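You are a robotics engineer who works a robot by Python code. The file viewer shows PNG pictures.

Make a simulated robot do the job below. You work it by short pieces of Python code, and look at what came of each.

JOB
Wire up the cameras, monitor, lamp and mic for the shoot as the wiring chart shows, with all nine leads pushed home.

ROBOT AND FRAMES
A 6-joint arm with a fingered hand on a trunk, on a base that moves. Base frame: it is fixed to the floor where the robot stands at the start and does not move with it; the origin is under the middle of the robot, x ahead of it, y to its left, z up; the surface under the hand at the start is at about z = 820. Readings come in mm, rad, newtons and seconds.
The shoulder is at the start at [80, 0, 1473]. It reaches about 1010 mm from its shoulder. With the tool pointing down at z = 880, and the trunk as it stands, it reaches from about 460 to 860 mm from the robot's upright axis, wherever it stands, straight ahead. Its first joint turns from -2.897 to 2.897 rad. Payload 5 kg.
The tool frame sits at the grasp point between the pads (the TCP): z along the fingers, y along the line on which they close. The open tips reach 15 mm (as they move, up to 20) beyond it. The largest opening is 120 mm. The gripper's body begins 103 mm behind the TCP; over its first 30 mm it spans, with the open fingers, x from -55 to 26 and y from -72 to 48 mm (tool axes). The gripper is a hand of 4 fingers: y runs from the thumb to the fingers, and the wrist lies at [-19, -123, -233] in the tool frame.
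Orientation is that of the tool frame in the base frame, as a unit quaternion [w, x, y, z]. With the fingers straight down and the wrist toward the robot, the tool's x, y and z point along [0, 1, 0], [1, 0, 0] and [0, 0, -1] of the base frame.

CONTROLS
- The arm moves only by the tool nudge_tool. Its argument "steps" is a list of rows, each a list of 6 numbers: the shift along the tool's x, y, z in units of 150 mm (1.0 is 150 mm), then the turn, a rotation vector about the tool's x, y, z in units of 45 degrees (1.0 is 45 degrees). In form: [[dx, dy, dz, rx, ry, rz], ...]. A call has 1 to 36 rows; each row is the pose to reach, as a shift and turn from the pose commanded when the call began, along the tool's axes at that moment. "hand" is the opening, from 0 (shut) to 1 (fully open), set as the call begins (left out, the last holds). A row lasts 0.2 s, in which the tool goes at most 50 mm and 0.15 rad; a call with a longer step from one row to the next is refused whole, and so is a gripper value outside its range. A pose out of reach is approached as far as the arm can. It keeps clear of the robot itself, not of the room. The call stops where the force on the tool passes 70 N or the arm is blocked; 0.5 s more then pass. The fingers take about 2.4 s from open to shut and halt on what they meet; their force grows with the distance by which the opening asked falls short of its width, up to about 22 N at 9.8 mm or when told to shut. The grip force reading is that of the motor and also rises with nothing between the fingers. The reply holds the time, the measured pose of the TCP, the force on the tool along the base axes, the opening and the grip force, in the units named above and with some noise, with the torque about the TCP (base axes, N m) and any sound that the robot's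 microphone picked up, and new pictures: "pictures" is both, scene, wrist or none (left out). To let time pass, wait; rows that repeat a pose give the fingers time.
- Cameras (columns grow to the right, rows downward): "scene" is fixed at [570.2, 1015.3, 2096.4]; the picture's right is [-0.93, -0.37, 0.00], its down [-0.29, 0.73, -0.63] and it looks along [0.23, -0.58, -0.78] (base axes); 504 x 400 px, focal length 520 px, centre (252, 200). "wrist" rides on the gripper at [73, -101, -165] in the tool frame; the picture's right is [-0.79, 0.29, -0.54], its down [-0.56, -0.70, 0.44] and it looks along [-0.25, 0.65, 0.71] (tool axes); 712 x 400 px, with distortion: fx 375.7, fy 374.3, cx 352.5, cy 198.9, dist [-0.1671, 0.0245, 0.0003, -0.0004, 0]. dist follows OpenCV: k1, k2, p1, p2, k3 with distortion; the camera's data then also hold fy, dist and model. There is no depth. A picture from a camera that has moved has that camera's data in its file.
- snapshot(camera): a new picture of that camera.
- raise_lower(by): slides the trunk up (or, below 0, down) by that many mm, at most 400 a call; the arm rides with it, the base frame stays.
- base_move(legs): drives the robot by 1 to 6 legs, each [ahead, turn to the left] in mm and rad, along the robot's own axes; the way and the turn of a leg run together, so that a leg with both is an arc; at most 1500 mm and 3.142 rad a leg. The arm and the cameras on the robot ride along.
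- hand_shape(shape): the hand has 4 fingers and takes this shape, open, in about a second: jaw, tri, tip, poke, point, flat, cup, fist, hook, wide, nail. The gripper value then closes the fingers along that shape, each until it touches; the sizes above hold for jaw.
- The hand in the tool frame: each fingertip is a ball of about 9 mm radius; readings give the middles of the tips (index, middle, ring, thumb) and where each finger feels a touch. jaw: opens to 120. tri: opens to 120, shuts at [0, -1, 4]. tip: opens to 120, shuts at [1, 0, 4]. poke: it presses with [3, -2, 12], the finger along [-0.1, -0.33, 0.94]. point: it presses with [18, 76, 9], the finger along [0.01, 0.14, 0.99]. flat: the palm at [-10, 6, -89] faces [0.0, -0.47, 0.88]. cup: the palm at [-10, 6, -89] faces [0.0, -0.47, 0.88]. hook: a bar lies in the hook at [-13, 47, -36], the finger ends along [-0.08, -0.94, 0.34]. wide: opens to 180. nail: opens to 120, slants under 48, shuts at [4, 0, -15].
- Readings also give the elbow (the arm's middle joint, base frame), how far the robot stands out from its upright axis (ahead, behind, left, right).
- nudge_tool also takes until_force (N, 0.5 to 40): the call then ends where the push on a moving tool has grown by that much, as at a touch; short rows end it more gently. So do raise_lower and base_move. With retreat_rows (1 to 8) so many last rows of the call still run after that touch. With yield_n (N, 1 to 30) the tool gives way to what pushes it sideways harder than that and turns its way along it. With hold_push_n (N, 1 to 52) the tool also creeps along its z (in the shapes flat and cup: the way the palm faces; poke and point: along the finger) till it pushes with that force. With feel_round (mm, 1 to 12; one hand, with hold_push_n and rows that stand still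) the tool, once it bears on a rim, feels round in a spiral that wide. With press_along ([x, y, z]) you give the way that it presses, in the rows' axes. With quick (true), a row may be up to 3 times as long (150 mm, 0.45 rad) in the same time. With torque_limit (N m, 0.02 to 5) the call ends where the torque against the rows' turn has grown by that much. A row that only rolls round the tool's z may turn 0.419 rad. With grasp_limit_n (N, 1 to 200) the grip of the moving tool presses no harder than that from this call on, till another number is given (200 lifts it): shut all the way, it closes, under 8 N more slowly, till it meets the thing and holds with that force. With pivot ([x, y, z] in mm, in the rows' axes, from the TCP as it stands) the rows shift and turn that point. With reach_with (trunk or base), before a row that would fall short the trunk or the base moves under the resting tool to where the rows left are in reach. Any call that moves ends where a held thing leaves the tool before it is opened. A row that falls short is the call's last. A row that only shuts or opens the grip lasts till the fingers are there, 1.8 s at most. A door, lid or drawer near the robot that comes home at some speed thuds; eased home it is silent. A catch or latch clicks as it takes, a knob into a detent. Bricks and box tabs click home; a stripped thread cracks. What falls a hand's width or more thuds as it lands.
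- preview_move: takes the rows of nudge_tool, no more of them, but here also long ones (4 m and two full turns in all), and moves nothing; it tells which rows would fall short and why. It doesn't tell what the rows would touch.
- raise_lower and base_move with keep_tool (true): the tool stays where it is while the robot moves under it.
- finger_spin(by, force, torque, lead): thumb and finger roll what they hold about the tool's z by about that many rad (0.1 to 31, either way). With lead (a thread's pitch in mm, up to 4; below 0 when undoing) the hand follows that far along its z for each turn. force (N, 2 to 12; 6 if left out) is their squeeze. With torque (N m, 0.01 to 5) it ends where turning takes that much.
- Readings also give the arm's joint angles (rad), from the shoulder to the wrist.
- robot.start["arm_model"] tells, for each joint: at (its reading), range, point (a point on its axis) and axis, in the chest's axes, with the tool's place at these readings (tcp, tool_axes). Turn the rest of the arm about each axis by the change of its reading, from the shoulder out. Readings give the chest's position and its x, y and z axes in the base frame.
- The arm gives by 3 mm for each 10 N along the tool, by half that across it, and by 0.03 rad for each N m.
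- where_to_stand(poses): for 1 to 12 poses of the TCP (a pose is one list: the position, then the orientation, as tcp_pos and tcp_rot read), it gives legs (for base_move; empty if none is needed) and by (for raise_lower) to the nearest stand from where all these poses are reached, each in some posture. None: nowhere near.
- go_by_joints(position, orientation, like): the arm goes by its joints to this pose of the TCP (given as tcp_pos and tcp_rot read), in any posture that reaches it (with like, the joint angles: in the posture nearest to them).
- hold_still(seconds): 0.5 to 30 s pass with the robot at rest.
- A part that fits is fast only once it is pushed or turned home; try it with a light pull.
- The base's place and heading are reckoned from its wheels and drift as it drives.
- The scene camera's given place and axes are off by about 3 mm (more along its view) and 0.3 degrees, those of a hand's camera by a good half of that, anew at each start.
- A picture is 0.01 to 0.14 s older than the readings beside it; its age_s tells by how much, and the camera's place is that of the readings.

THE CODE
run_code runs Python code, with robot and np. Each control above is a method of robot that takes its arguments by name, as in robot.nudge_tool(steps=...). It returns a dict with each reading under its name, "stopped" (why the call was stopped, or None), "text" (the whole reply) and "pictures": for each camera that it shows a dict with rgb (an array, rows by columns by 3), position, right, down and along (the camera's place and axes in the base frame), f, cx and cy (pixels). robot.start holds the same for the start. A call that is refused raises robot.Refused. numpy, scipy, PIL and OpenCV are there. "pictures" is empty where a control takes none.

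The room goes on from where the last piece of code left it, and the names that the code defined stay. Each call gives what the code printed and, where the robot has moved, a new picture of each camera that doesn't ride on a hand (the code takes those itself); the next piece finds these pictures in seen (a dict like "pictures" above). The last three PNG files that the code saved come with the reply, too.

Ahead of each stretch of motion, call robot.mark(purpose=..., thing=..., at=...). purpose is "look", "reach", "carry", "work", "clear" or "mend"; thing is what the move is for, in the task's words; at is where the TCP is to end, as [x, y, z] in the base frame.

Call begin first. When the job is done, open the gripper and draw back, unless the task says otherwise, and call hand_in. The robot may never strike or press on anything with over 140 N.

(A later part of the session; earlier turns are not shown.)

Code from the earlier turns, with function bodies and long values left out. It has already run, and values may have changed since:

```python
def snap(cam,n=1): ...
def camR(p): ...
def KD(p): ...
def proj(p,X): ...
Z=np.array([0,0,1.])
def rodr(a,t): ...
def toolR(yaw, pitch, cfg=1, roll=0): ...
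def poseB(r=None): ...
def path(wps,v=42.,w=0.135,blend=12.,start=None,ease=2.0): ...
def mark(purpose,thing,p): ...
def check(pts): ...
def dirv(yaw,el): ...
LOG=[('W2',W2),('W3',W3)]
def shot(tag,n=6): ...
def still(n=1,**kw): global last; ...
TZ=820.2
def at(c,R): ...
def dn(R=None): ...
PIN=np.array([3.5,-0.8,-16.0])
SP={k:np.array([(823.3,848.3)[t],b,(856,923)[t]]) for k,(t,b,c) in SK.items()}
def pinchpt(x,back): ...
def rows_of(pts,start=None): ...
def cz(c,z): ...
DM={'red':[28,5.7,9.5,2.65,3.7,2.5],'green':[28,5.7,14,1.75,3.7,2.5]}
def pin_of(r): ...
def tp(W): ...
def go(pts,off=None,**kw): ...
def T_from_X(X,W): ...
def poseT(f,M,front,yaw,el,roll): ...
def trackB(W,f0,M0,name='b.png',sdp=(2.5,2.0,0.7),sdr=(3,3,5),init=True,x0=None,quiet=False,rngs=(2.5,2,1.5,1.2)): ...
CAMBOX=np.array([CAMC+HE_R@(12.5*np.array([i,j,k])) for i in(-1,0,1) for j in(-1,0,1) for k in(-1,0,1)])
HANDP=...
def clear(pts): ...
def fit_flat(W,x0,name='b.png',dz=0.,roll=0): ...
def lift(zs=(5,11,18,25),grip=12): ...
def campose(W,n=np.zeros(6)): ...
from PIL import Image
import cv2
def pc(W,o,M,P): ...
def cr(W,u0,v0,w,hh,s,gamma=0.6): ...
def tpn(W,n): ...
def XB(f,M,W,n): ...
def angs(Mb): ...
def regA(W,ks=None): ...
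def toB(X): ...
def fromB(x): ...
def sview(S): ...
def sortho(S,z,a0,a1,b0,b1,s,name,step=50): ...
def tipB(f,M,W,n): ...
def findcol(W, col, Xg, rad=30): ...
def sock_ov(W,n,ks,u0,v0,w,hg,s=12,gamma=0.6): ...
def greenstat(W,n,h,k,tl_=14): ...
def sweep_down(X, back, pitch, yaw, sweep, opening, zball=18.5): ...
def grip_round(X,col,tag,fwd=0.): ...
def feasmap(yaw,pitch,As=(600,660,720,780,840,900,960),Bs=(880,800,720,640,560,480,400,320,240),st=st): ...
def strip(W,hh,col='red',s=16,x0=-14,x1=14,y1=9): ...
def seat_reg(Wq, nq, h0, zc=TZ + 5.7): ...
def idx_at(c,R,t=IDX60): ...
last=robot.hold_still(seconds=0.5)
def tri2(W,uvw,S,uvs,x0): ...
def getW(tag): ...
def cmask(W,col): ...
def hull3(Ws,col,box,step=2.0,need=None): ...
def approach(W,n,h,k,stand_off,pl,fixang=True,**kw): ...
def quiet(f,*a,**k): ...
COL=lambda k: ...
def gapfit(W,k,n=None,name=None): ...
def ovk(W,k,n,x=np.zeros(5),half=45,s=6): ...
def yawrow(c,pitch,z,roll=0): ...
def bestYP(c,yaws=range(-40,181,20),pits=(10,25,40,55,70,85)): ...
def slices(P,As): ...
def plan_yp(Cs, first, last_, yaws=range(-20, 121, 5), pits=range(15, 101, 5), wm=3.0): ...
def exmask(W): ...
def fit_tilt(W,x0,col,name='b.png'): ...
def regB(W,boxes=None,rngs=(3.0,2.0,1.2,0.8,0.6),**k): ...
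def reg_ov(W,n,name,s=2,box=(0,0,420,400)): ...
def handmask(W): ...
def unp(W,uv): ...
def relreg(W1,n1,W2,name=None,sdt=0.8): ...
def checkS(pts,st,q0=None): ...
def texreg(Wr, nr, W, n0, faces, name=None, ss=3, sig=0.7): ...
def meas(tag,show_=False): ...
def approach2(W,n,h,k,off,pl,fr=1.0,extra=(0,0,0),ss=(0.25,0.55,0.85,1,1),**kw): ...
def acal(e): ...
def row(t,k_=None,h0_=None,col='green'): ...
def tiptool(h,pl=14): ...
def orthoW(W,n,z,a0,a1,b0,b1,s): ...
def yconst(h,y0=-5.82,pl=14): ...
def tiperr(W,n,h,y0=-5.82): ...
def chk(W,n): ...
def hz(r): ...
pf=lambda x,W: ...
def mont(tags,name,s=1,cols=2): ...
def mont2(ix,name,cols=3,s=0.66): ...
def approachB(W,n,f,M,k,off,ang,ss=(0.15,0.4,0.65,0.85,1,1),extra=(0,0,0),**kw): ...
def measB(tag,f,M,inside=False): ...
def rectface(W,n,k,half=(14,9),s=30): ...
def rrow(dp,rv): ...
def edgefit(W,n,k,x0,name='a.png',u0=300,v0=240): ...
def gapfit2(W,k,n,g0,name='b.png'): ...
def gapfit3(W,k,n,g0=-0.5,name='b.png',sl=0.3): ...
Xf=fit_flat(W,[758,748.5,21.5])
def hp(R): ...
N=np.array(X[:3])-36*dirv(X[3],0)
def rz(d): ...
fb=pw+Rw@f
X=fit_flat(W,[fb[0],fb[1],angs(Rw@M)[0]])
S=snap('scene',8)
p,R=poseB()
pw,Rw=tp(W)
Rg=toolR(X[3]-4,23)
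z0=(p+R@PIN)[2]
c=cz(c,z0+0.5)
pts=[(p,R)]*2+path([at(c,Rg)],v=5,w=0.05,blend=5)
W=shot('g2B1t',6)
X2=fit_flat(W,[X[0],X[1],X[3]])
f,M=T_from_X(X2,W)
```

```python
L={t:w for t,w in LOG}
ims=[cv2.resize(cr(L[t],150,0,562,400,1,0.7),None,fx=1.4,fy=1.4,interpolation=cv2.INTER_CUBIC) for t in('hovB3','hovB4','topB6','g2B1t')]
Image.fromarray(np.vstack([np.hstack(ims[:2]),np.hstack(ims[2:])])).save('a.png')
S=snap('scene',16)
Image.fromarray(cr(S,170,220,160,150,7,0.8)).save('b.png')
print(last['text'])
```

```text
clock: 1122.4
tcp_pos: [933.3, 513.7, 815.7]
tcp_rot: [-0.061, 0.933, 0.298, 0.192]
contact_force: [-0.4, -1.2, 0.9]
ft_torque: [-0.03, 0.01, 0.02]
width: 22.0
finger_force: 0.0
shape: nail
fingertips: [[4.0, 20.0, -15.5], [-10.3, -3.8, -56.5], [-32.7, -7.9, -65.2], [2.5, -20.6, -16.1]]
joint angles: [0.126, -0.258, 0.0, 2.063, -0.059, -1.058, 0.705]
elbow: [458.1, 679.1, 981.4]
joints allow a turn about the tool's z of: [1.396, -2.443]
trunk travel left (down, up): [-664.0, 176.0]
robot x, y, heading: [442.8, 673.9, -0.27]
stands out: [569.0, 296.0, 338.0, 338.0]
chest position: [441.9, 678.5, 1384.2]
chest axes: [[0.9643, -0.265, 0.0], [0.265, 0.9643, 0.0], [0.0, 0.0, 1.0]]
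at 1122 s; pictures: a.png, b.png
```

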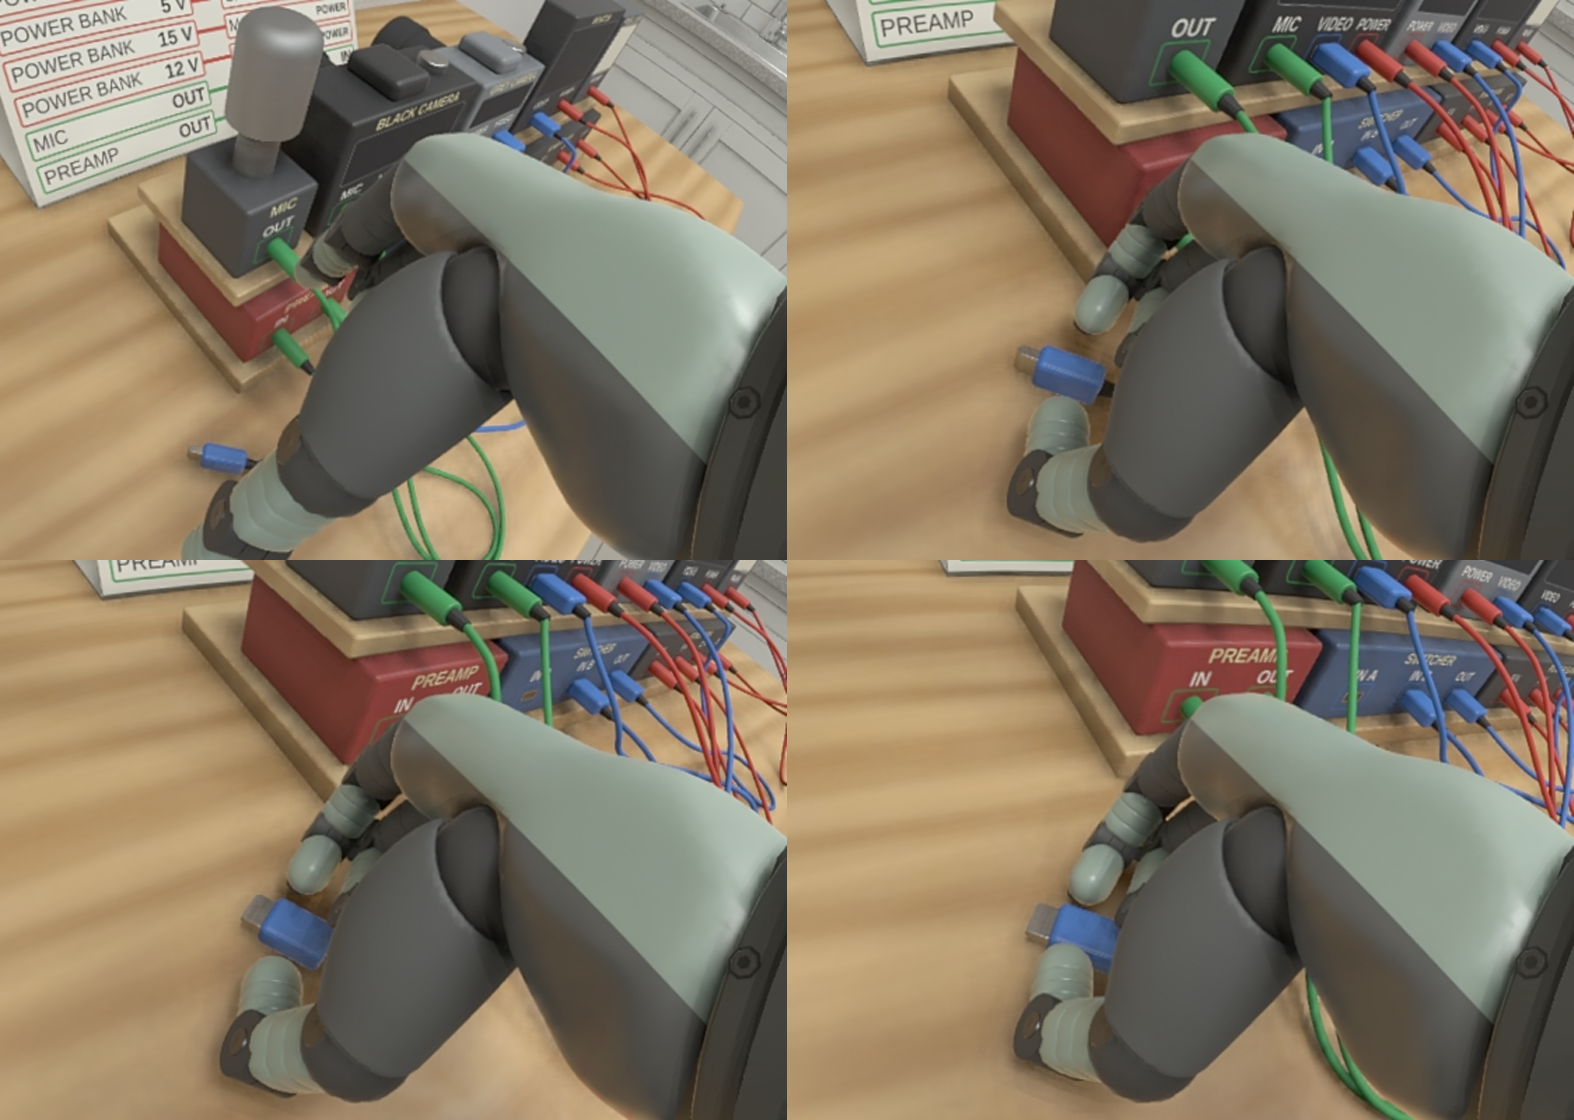

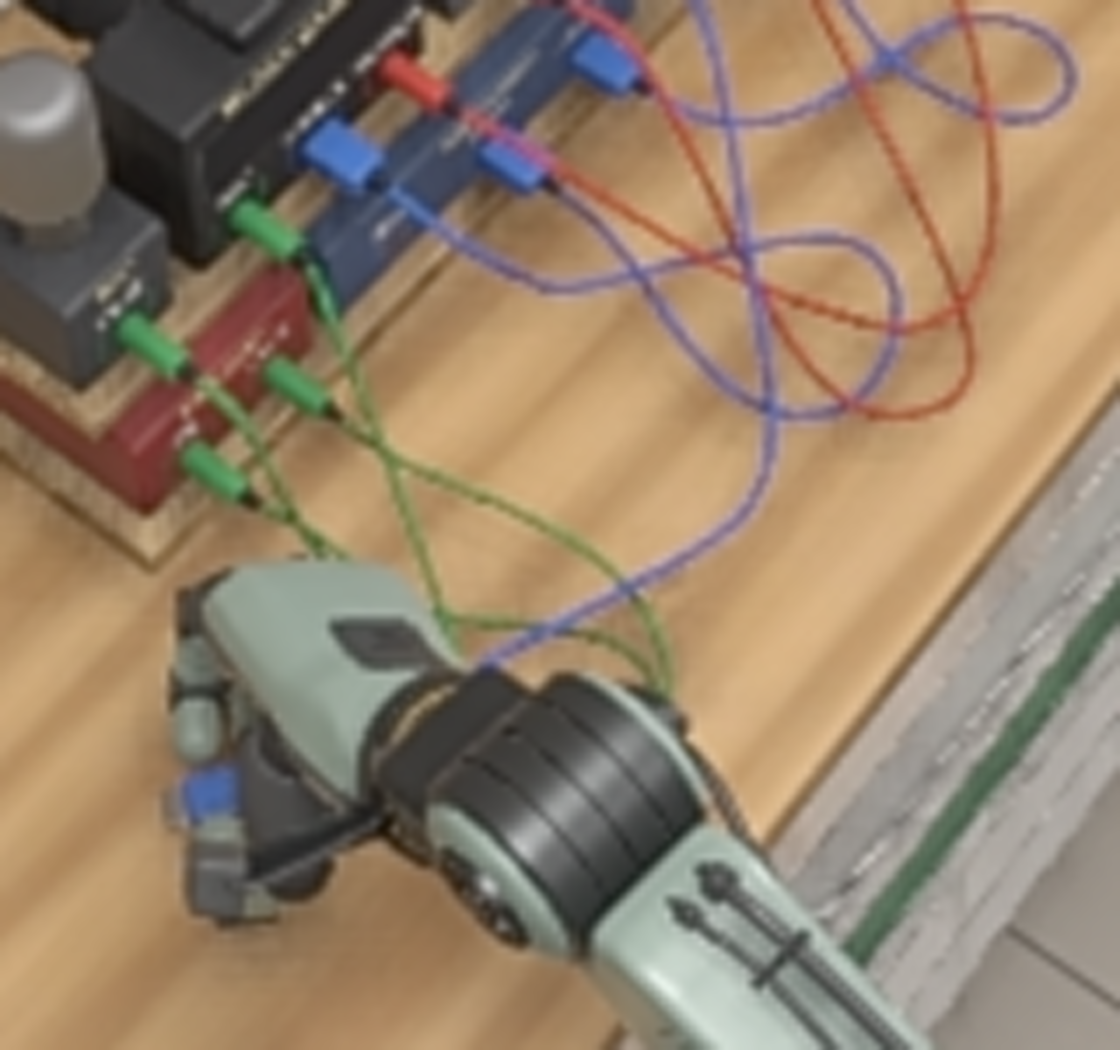

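```python
print(DM)
p,R=poseB(); d=dirv(50,0)
pts=[(p-d*s+[0,0,z],R) for s,z in [(2,1.8),(5,2.8),(8,2.2),(11,0.6),(13,-0.8)]]
mark('reach','blue lead, last plug',pts[-1][0])
go(pts)
W=shot('g3B1t',6)
X3=fit_flat(W,[X2[0]-9*d[0],X2[1]-9*d[1],X2[3]]); f,M=T_from_X(X3,W); print('pinch in plug',(M.T@(pin_of(last)-f)).round(1))
Image.fromarray(cr(W,270,170,200,160,5,0.55)).save('a.png')
```

```text
{'red': [28, 5.7, 9.5, 2.65, 3.7, 2.5], 'green': [28, 5.7, 14, 1.75, 3.7, 2.5], 'blue': [27.3, 18.8, 11.2, 2.2, 9.5, 13.6, 4.7]}
t 1123.7 p [728.3 739.5 814.9] F [0.7 0.4 1.5] w 22.1 gf 0.2 stop 
   | touch: [-, -, -, [-1.6, -17.9, -7.2]]
[733.615 743.101  43.924  -0.246] 0.45 48
flat [732.4 744.  825.7  48.   -0.    8.9] 0.26
pinch in plug [-9.6  0.7  5.6]
at 1124 s; pictures: scene, b.png, a.png
```

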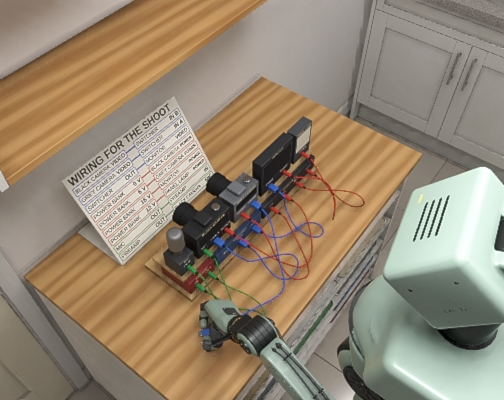

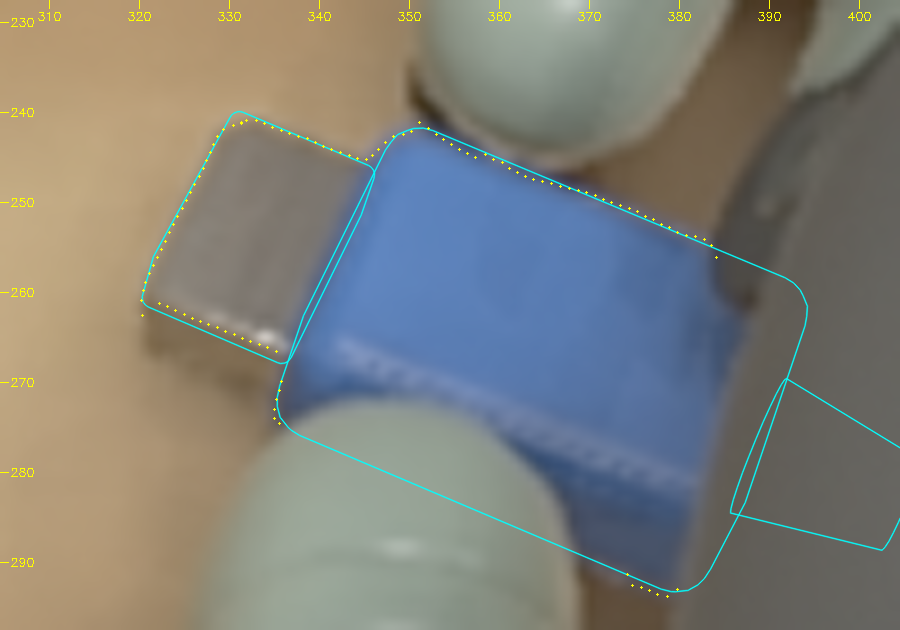

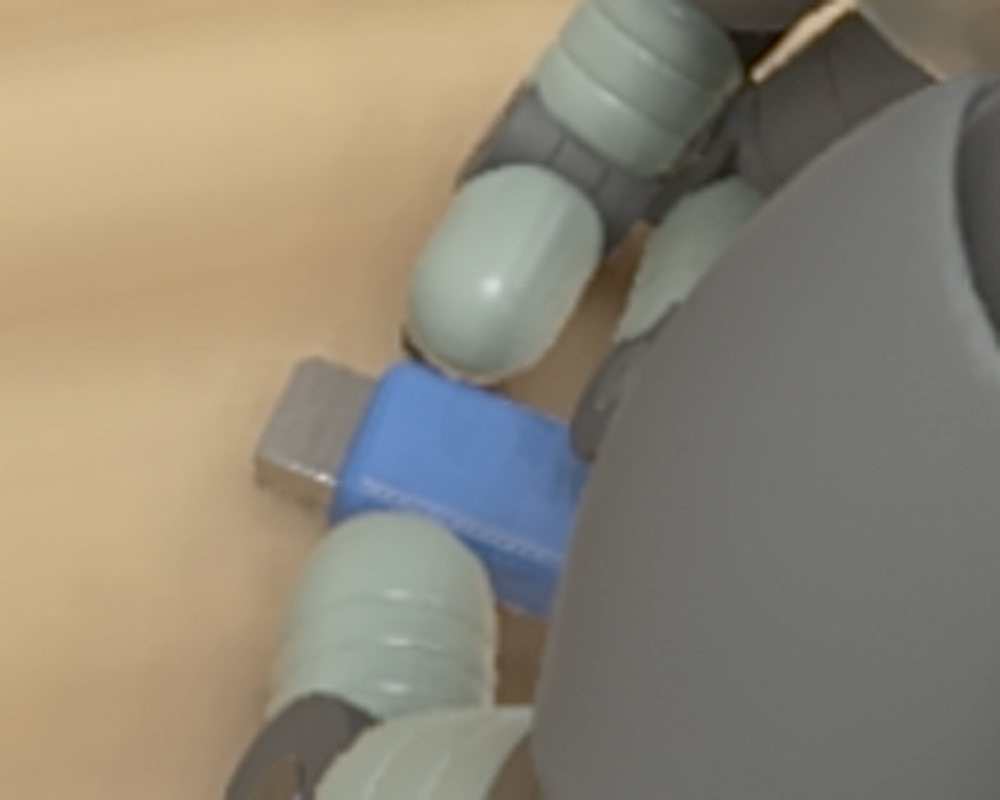

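```python
p,R=poseB()
still(2,hand=0,grasp_limit_n=5,hold_push_n=2.5,press_along=dn())
still(1,hand=0,grasp_limit_n=14,hold_push_n=2,press_along=dn())
W=shot('gB1t',6)
X=fit_flat(W,[X3[0],X3[1],X3[3]]); f,M=T_from_X(X,W); print('pinch in plug',(M.T@(pin_of(last)-f)).round(1), hp(poseB()[1]))
Image.fromarray(cr(W,270,170,200,160,5,0.55)).save('a.png')
k='IN_A'
for o in (-40,-12,0):
    pp=poseT(f,M,SP[k]+[o,0,0],0,0,0); print(pp[0].round(1),hp(pp[1])); clear([pp]); check([pp])
print(CAMBOX.min(0),CAMBOX.max(0),HANDP.min(0),HANDP.max(0))
```

```text
t 1125.0 p [727.9 739.3 814.7] F [-0.2 -0.2  1.9] w 15.5 gf 3.3 stop 
   | mean F [0.  0.2 1.8]
   | touch: [[5.8, 8.6, -15.7], -, -, [1.2, -12.2, -13.3]]
t 1125.7 p [728.  739.3 814.7] F [0.3 0.1 2. ] w 14.5 gf 6.6 stop 
   | touch: [[3.8, 8.6, -13.5], -, -, [1.7, -11.0, -15.8]]
[732.505 743.722  50.5    -0.203] 0.26 42
flat [731.3 744.3 825.7  52.1  -0.1  -0.2] 0.16
pinch in plug [-8.8  0.   5.4] (np.float64(51.7), np.float64(23.4), np.float64(0.1))
[777.7 533.3 845.7] (np.float64(-0.4), np.float64(23.4), np.float64(-0.2))
clearance cam, wrist, body [ 55. 134.  85.] at rows [0 0 0]
n 1 qmin [ 0.32  0.03  1.87 -0.52 -1.36  1.38] qmax [ 0.32  0.03  1.87 -0.52 -1.36  1.38] nan 0 maxstep 0
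[805.7 533.3 845.7] (np.float64(-0.4), np.float64(23.4), np.float64(-0.2))
clearance cam, wrist, body [ 28. 107.  59.] at rows [0 0 0]
n 1 qmin [ 0.3   0.09  1.79 -0.53 -1.35  1.41] qmax [ 0.3   0.09  1.79 -0.53 -1.35  1.41] nan 0 maxstep 0
[817.7 533.3 845.7] (np.float64(-0.4), np.float64(23.4), np.float64(-0.2))
clearance cam, wrist, body [18. 95. 47.] at rows [0 0 0]
n 1 qmin [ 0.29  0.12  1.76 -0.53 -1.35  1.42] qmax [ 0.29  0.12  1.76 -0.53 -1.35  1.42] nan 0 maxstep 0
[  56.179 -134.88  -197.984] [  96.175  -93.876 -155.515] [ -55.  -80. -150.] [  26.   48. -103.]
at 1126 s; pictures: scene, b.png, a.png
```

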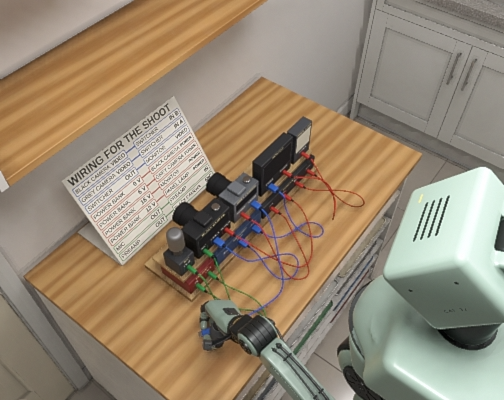

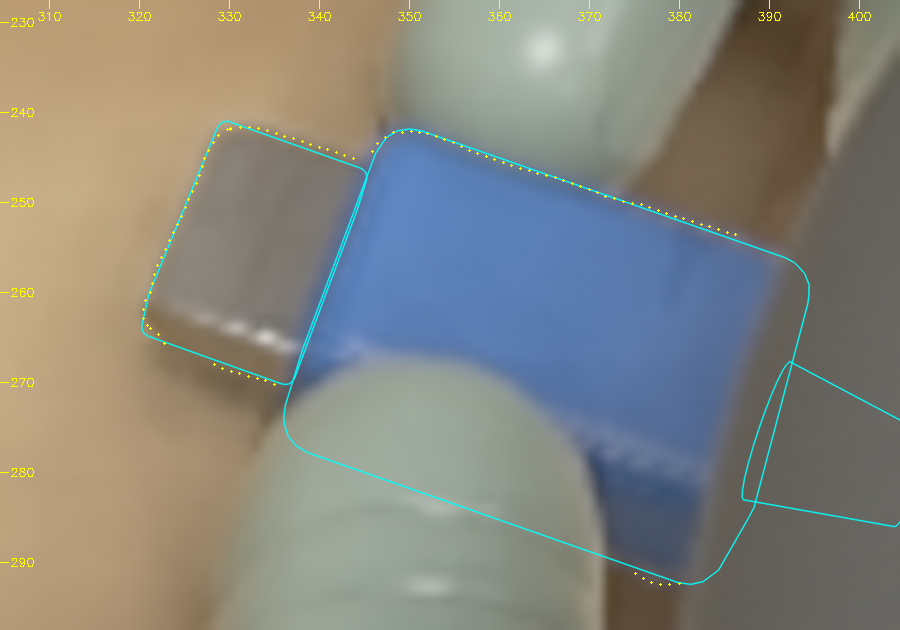

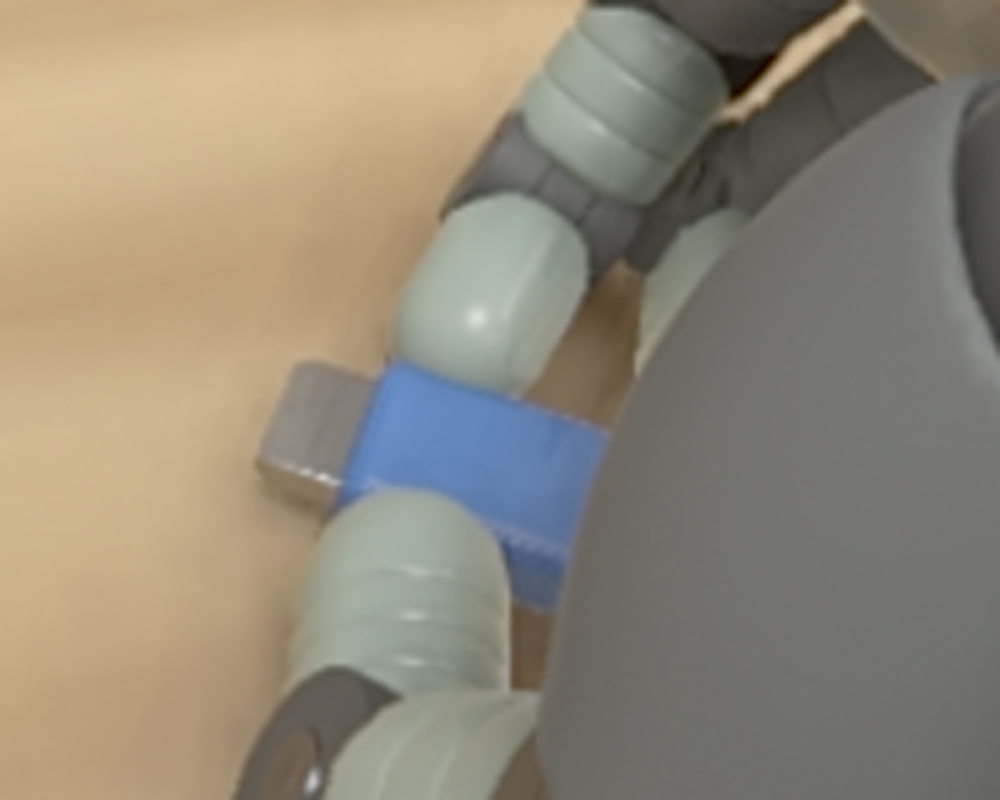

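```python
L={t:w for t,w in LOG}
def gridcrop(W,u0,v0,w,h,s,g=0.7,st=10):
    im=cr(W,u0,v0,w,h,s,g).copy()
    for u in range((u0//st+1)*st,u0+w,st):
        x=int((u-u0+.5)*s); cv2.line(im,(x,0),(x,6),(255,255,0),1); cv2.putText(im,str(u),(x-12,18),0,0.35,(255,255,0),1)
    for v in range((v0//st+1)*st,v0+h,st):
        y=int((v-v0+.5)*s); cv2.line(im,(0,y),(6,y),(255,255,0),1); cv2.putText(im,str(v),(8,y+4),0,0.35,(255,255,0),1)
    return im
Image.fromarray(gridcrop(L['topB6'],470,0,200,170,5)).save('a.png')
Image.fromarray(gridcrop(L['gB1t'],470,0,242,190,5)).save('b.png')
S=snap('scene',16)
Image.fromarray(gridcrop(S,185,225,110,100,9,0.8,5)).save('c.png')
```

```text
at 1126 s; pictures: a.png, b.png, c.png
```

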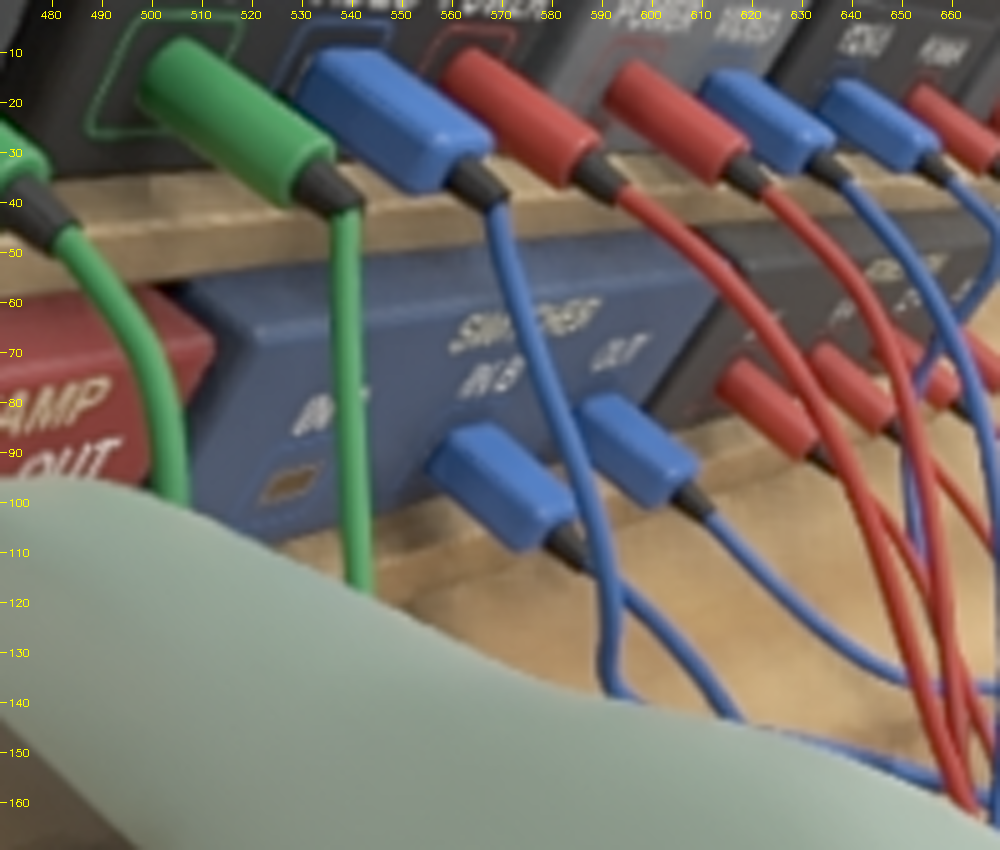

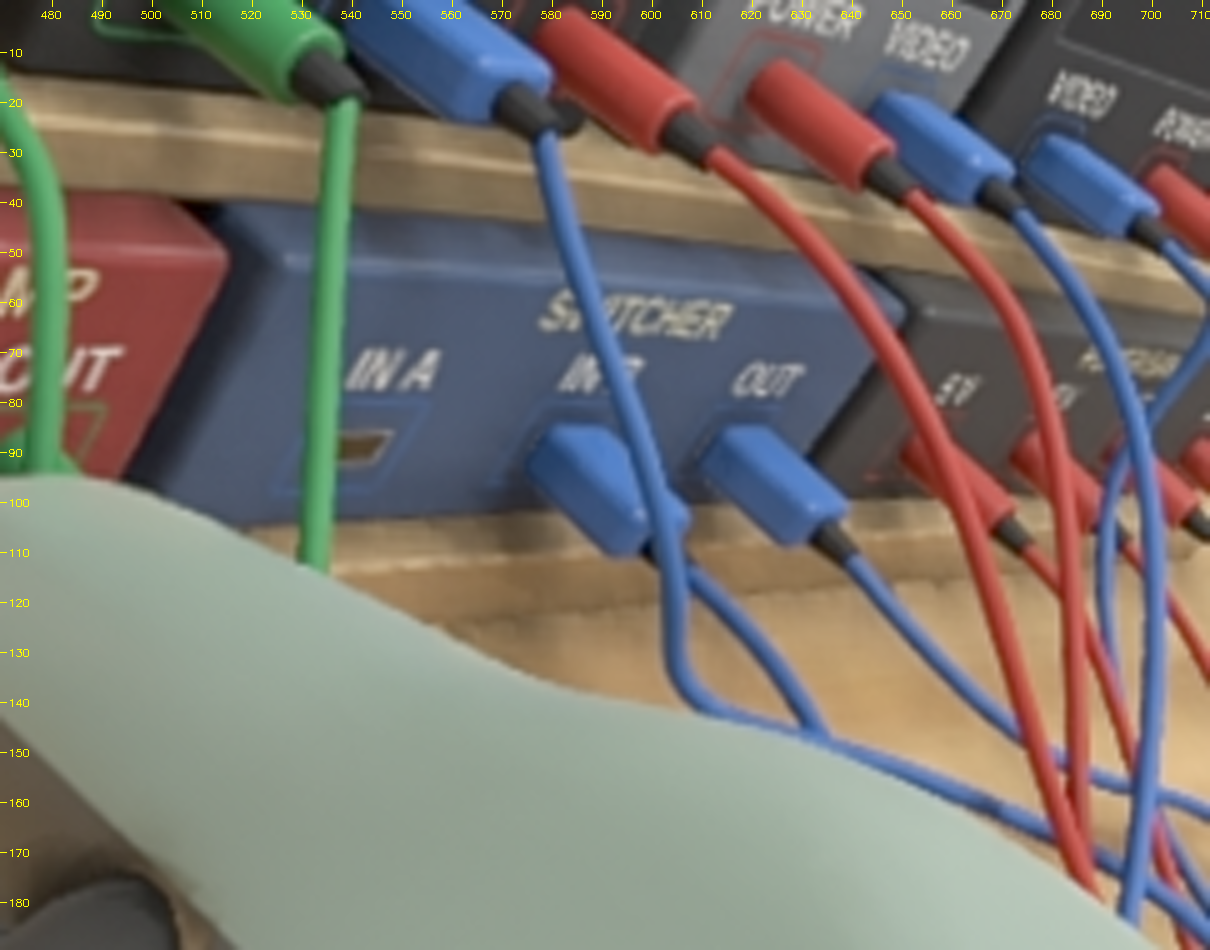

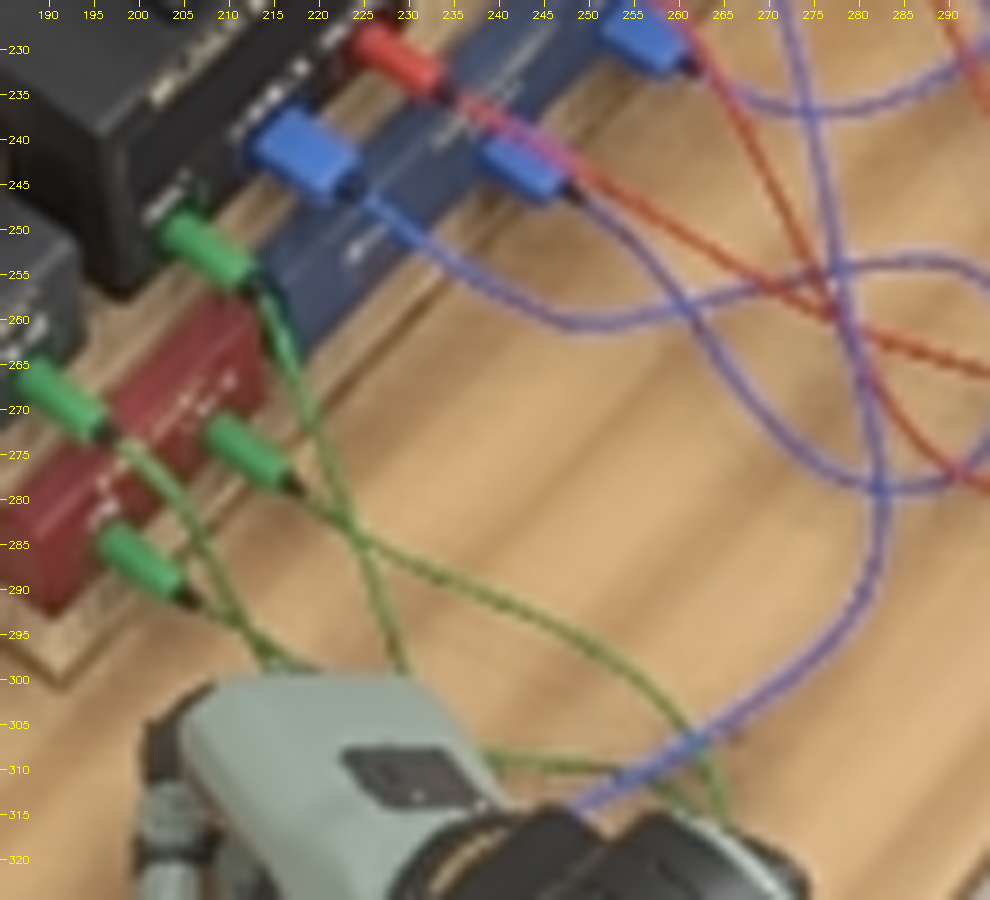

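```python
from scipy.optimize import least_squares
from scipy.spatial import cKDTree
def dens(P,n=200):
    P=np.array(P,float); s=np.r_[0,np.cumsum(np.linalg.norm(np.diff(P,axis=0),axis=1))]; t=np.linspace(0,s[-1],n); return np.c_[np.interp(t,s,P[:,0]),np.interp(t,s,P[:,1])]
def rayB(p,uv):
    K,D=KD(p); x=cv2.undistortPoints(np.array([[uv]],float),K,D)[0,0]; d=camR(p)@np.r_[x,1]; o=np.array(p['position'],float)
    return toB(o),(toB(o+d*100)-toB(o))/100
S2=sview(S); Wg=L['gB1t']
def tri(wp,sp):
    T=cKDTree(dens(sp)); out=[]
    for uv in wp:
        o,d=rayB(Wg,uv); ts=np.arange(150,420,0.5); Xs=o+ts[:,None]*d; Xs=Xs[Xs[:,2]>TZ-3]
        e,_=T.query(proj(S2,fromB(Xs))); j=e.argmin(); out.append(np.r_[Xs[j],e[j]])
    return np.array(out)
bw=[(578,27),(583,45),(590,65),(597,85),(603,105),(604.5,120),(605,132),(612,141),(635,148),(660,158)]
bs=[(224,246),(230,250.5),(238,256),(246,260),(251,260.5),(260,258.7),(270,256),(280,254),(288,253.5)]
gw=[(538,22),(536,45),(534.5,70),(533,95),(532,112)]
gs=[(213,256),(217,264),(221,276),(225,287),(229,299),(232,308)]
CB=tri(bw,bs); CG=tri(gw,gs); print(CB.round(0)); print(CG.round(0))
```

```text
[[808. 555. 925.   0.]
 [799. 551. 915.   0.]
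 [788. 546. 906.   0.]
 [777. 542. 897.   0.]
 [767. 535. 886.   0.]
 [762. 528. 875.   0.]
 [759. 519. 864.   0.]
 [753. 511. 860.   0.]
 [739. 498. 863.   0.]
 [724. 477. 864.   0.]]
[[802. 605. 927.   0.]
 [793. 608. 916.   0.]
 [779. 616. 907.   0.]
 [766. 623. 898.   0.]
 [758. 628. 892.   0.]]
at 1126 s; pictures: none, as the robot has not moved
```

```python
k='IN_A'
p,R=poseB()
l=lift((3,8,15,23))
wps=[poseT(f,M,[715,722,878],47,0,0),poseT(f,M,[690,640,905],25,0,0),poseT(f,M,[682,565,893],5,0,0),poseT(f,M,[700,549,865],0,0,0)]
pts=l+path(wps,v=26,w=0.09,blend=14,start=l[-1])
print(len(pts)); check(pts); clear(pts)
mark('carry','blue lead from GREY CAMERA VIDEO to SWITCHER IN A',poseT(f,M,SP[k],0,0,0)[0])
go(pts,hand=0,grasp_limit_n=14)
W=shot('laneA',8)
f,M=trackB(W,f,M)
Image.fromarray(cv2.resize(cr(W,0,0,712,400,1,0.75),None,fx=2,fy=2,interpolation=cv2.INTER_CUBIC)).save('a.png')
S=snap('scene',8); im=sortho(S,TZ+5,540,900,330,770,2.4,'c.png')
```

```text
17
n 17 qmin [ 0.17 -0.3   2.08 -0.49 -1.39  0.65] qmax [ 0.36 -0.17  2.32 -0.02 -1.06  1.34] nan 0 maxstep 0.08
clearance cam, wrist, body [139. 218.  75.] at rows [16 16  0]
PREVIEW would fall short: row 7, 8, 9, 10, 11, 12, 13, 14, 15, 16, 17 (row 7: the arm would meet the robot's body; short by 20.0 mm and 0.07 rad; another posture of the arm reaches the last pose; with reach_with the robot looks for a place from which the rows are in reach)
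n 17 qmin [ 0.17 -0.3   2.08 -0.49 -1.39  0.65] qmax [ 0.36 -0.17  2.32 -0.02 -1.06  1.34] nan 0 maxstep 0.08
Traceback (most recent call last):
  File "code590", line 8, in <module>
    go(pts,hand=0,grasp_limit_n=14)
    ~~^^^^^^^^^^^^^^^^^^^^^^^^^^^^^
  File "code117", line 8, in go
    if 'every row is in reach' not in t: print('PREVIEW',t); check(pts); raise RuntimeError('not in reach')
                                                                         ^^^^^^^^^^^^^^^^^^^^^^^^^^^^^^^^^^
RuntimeError: not in reach
at 1126 s; pictures: scene
```

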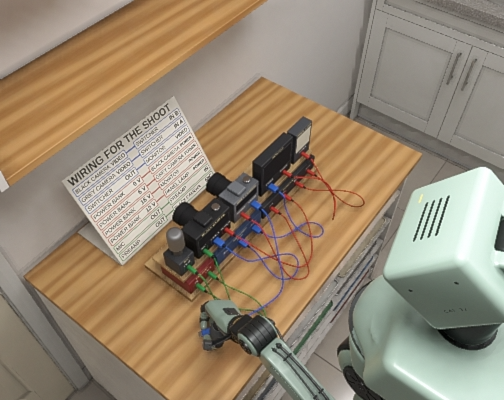

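```python
def prev(pts):
    return robot.preview_move(steps=rows_of(pts,start=poseB()))['text'].split('\n')[0][:150]
for a1,a2,a3 in [(725,715,715),(730,725,725),(735,735,735),(740,745,740)]:
    wps=[poseT(f,M,[732,735,885],46,0,0),poseT(f,M,[a1,665,930],24,0,0),poseT(f,M,[a2,570,920],3,0,0),poseT(f,M,[a3,549,866],0,0,0)]
    pts=l+path(wps,v=26,w=0.09,blend=14,start=l[-1]); print(a1,a2,a3,prev(pts)); check(pts)
print(last['joint angles'])
```

```text
725 715 715 every row is in reach
n 18 qmin [ 0.14 -0.28  2.07 -0.5  -1.51  0.65] qmax [ 0.33 -0.12  2.31 -0.02 -1.06  1.35] nan 0 maxstep 0.08
730 725 725 every row is in reach
n 18 qmin [ 0.14 -0.28  2.05 -0.51 -1.51  0.65] qmax [ 0.32 -0.1   2.3  -0.02 -1.06  1.36] nan 0 maxstep 0.08
735 735 735 every row is in reach
n 18 qmin [ 0.14 -0.28  2.03 -0.51 -1.52  0.65] qmax [ 0.31 -0.07  2.29 -0.02 -1.06  1.37] nan 0 maxstep 0.08
740 745 740 every row is in reach
n 18 qmin [ 0.14 -0.28  2.01 -0.51 -1.52  0.65] qmax [ 0.31 -0.05  2.28 -0.02 -1.06  1.37] nan 0 maxstep 0.08
[0.169, -0.279, 0.0, 2.075, -0.024, -1.049, 0.656]
at 1126 s; pictures: scene
```

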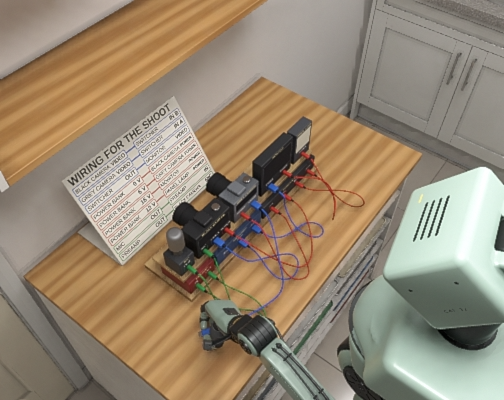

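```python
wps=[poseT(f,M,[730,735,885],46,0,0),poseT(f,M,[722,665,925],24,0,0),poseT(f,M,[712,570,915],3,0,0),poseT(f,M,[715,549,866],0,0,0)]
pts=l+path(wps,v=26,w=0.09,blend=14,start=l[-1])
mark('carry','blue lead from GREY CAMERA VIDEO to SWITCHER IN A',poseT(f,M,SP[k],0,0,0)[0])
go(pts,hand=0,grasp_limit_n=14)
W=shot('laneA',8)
f,M=trackB(W,f,M)
Image.fromarray(cv2.resize(cr(W,0,0,712,400,1,0.75),None,fx=2,fy=2,interpolation=cv2.INTER_CUBIC)).save('a.png')
S=snap('scene',8); im=sortho(S,TZ+5,540,900,330,770,2.4,'c.png')
```

```text
t 1129.8 p [711.1 548.4 854.8] F [ 0.2 -0.1 -0.1] w 14.2 gf 6.1 stop 
   | touch: [[4.2, 9.2, -13.7], -, -, [3.4, -9.7, -16.3]]
change [ 0.3 -0.  -0.2  0.2 -0.5  1.6] sd [0.2 0.3 0.5 1.1 1.3 0.9] res 0.11 | pinch in plug [-9.1  0.1  5.5] | bench [717.5 549.  865.7] [1.6 0.3 0.4]
at 1130 s; pictures: scene, b.png, a.png, c.png
```

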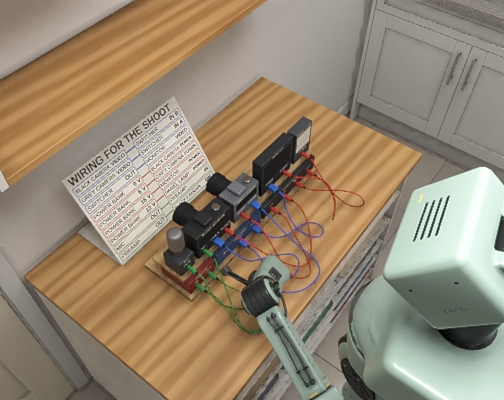

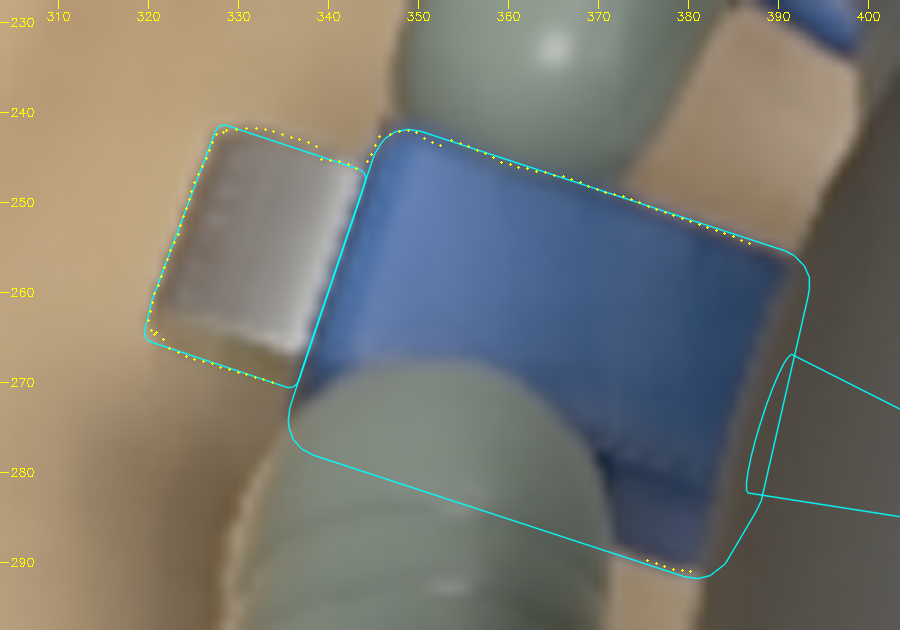

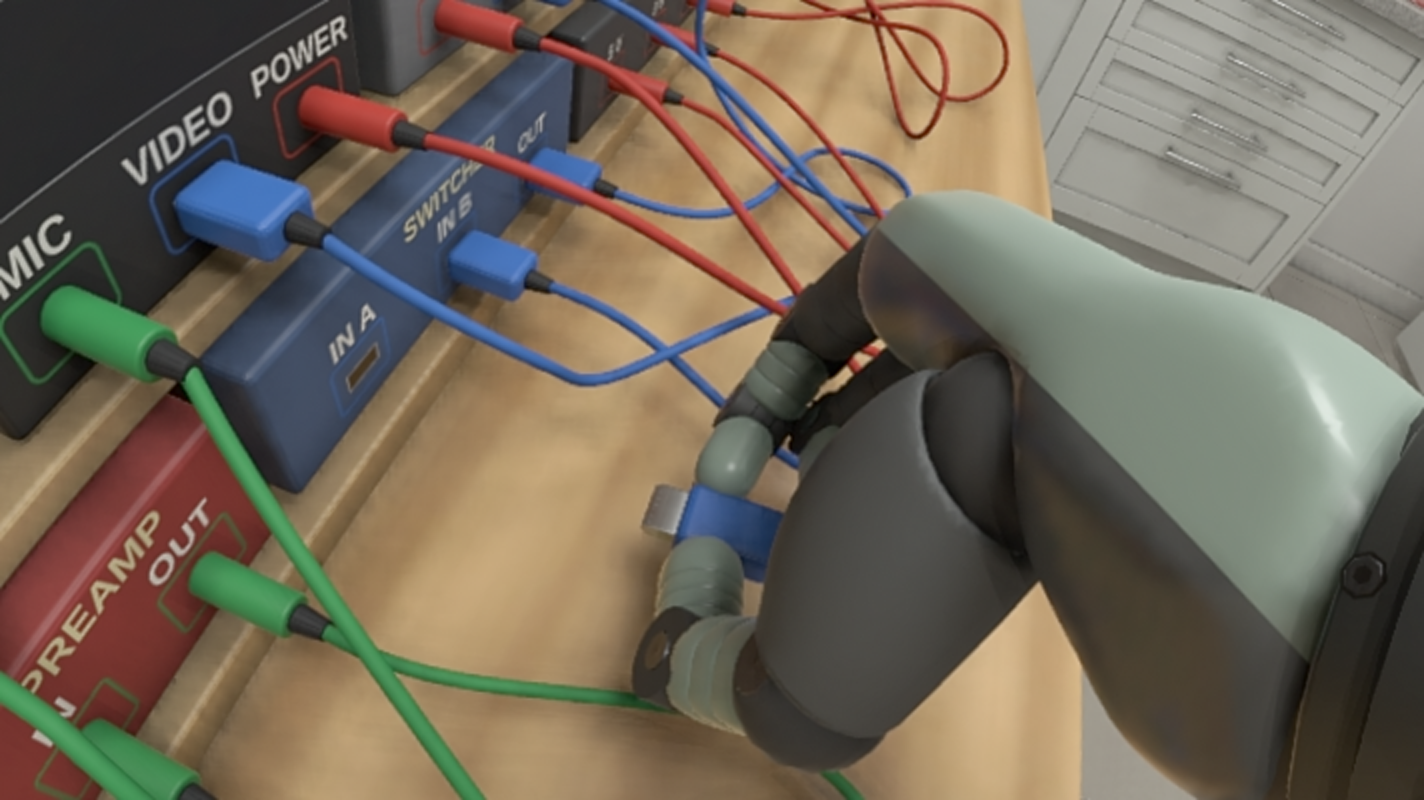

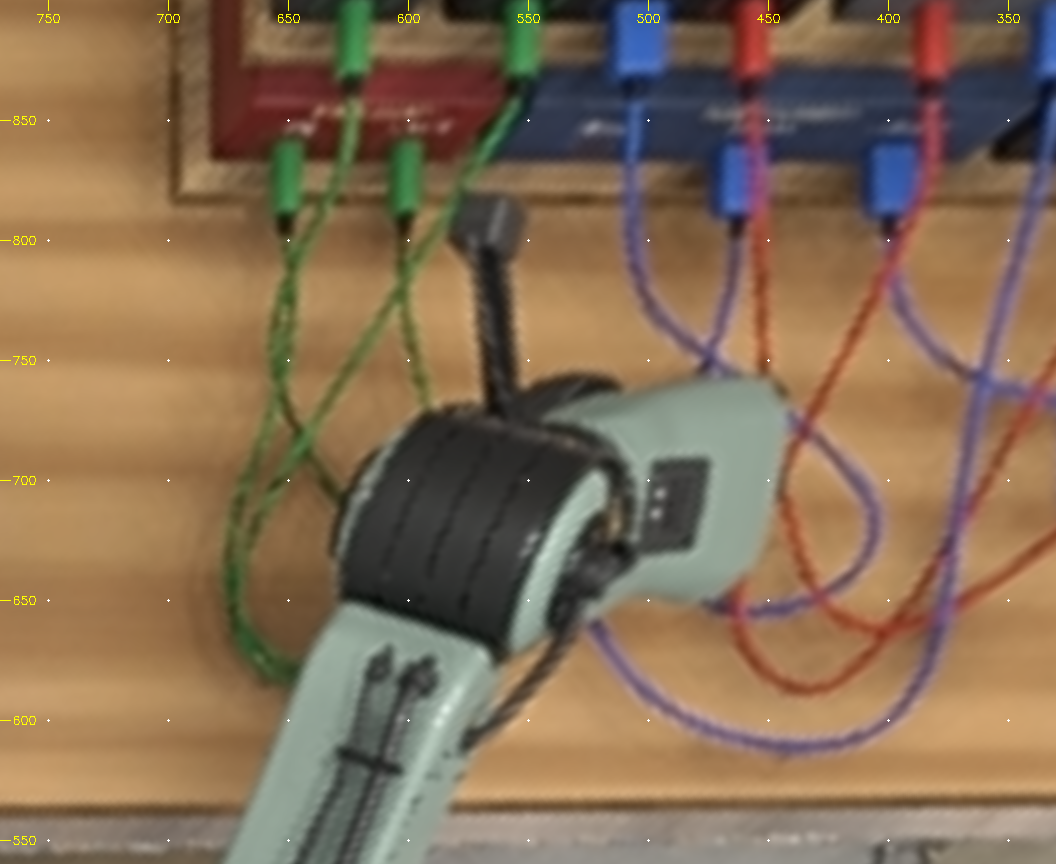

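```python
n=regA(W); print(n.round(1)); print('tip',(tipB(f,M,W,n)-SP[k]).round(1))
def tri2(Wa,na,wp,Wb,nb,sp):
    T=cKDTree(dens(sp)); out=[]; oa,Ma=campose(Wa,na); ob,Mb=campose(Wb,nb); K,D=KD(Wa)
    for uv in wp:
        x=cv2.undistortPoints(np.array([[uv]],float),K,D)[0,0]; d=Ma@np.r_[x,1]
        ts=np.arange(80,420,0.5); Xs=oa+ts[:,None]*d; Xs=Xs[Xs[:,2]>TZ-3]
        e,_=T.query(pc(Wb,ob,Mb,Xs)); j=e.argmin(); out.append(np.r_[Xs[j],e[j]])
    return np.array(out)
bl=[(163,121),(190,139),(225,159),(260,177),(280,186),(295,190),(315,185),(350,169),(375,158)]
ng=regA(Wg); print(ng.round(1))
CB=tri2(W,n,bl,Wg,ng,bw+[(690,171),(712,186)]); print(CB.round(0))
gl=[(95,189),(120,228),(150,277),(190,335),(235,398)]
CG=tri2(W,n,gl,Wg,ng,gw); print(CG.round(0))
```

```text
reg [-1.3  0.8 -0.1 -0.7  3.1  0.7] sd [0.12 0.14 0.18] 0.12 226 [('IN_A', [0.0, -0.1])]
[-1.3  0.8 -0.1 -0.7  3.1  0.7]
tip [-97.9  16.4   8.9]
reg [ 0.4  0.1 -1.  -1.4  1.7  1.6] sd [0.28 0.16 0.24] 0.29 353 []
[ 0.4  0.1 -1.  -1.4  1.7  1.6]
[[812. 548. 921.   0.]
 [802. 545. 911.   0.]
 [787. 539. 899.   0.]
 [772. 530. 883.   0.]
 [765. 518. 867.   0.]
 [758. 511. 859.   0.]
 [748. 502. 860.   0.]
 [731. 481. 862.   0.]
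 [718. 463. 863.   0.]]
[[812. 594. 922.   0.]
 [800. 599. 910.   0.]
 [783. 608. 898.   0.]
 [761. 620. 887.   4.]
 [732. 637. 899.  34.]]
at 1130 s; pictures: none, as the robot has not moved
```

```python
pr,Rr=tpn(W,n); p,R=poseB(); dcorr=p-pr; Rc=R@Rr.T
def PF(front,ang=(0,0,0)):
    pp,RR=poseT(f,M,front,*ang); return pp+dcorr,Rc@RR
pts=path([PF([740,552,853]),PF([760,551,848]),PF([777,544,851]),PF([792,535,856]),PF([800,533.7,857])],v=12,w=0.05,blend=12)
print(len(pts)); clear(pts)
go(pts,until_force=4)
W,n,f,M=measB('A1',f,M)
Image.fromarray(cv2.resize(cr(W,0,0,712,400,1,0.75),None,fx=2,fy=2,interpolation=cv2.INTER_CUBIC)).save('a.png')
```

```text
9
clearance cam, wrist, body [ 35. 113.  69.] at rows [8 8 8]
t 1133.9 p [792.3 531.1 846.4] F [-1.2 -0.   0.3] w 14.2 gf 6.6 stop 
   | touch: [[4.2, 9.3, -14.2], -, -, [2.8, -9.7, -16.7]]
reg [ 0.4  0.8 -1.5 -0.2  2.9  1.7] sd [0.06 0.11 0.17] 0.19 250 []
change [-0.3  0.3 -0.1 -0.3 -0.9  0.1] sd [0.2 0.2 0.3 1.2 1.7 1. ] res 0.14 | pinch in plug [-8.8 -0.3  5.6] | bench [798.6 532.  857.3] [ 0.1  1.1 -0.5]
tip [-15.19  -0.89  -0.76] [  0.2   0.9 359.5]
at 1134 s; pictures: scene, b.png, c.png, a.png
```

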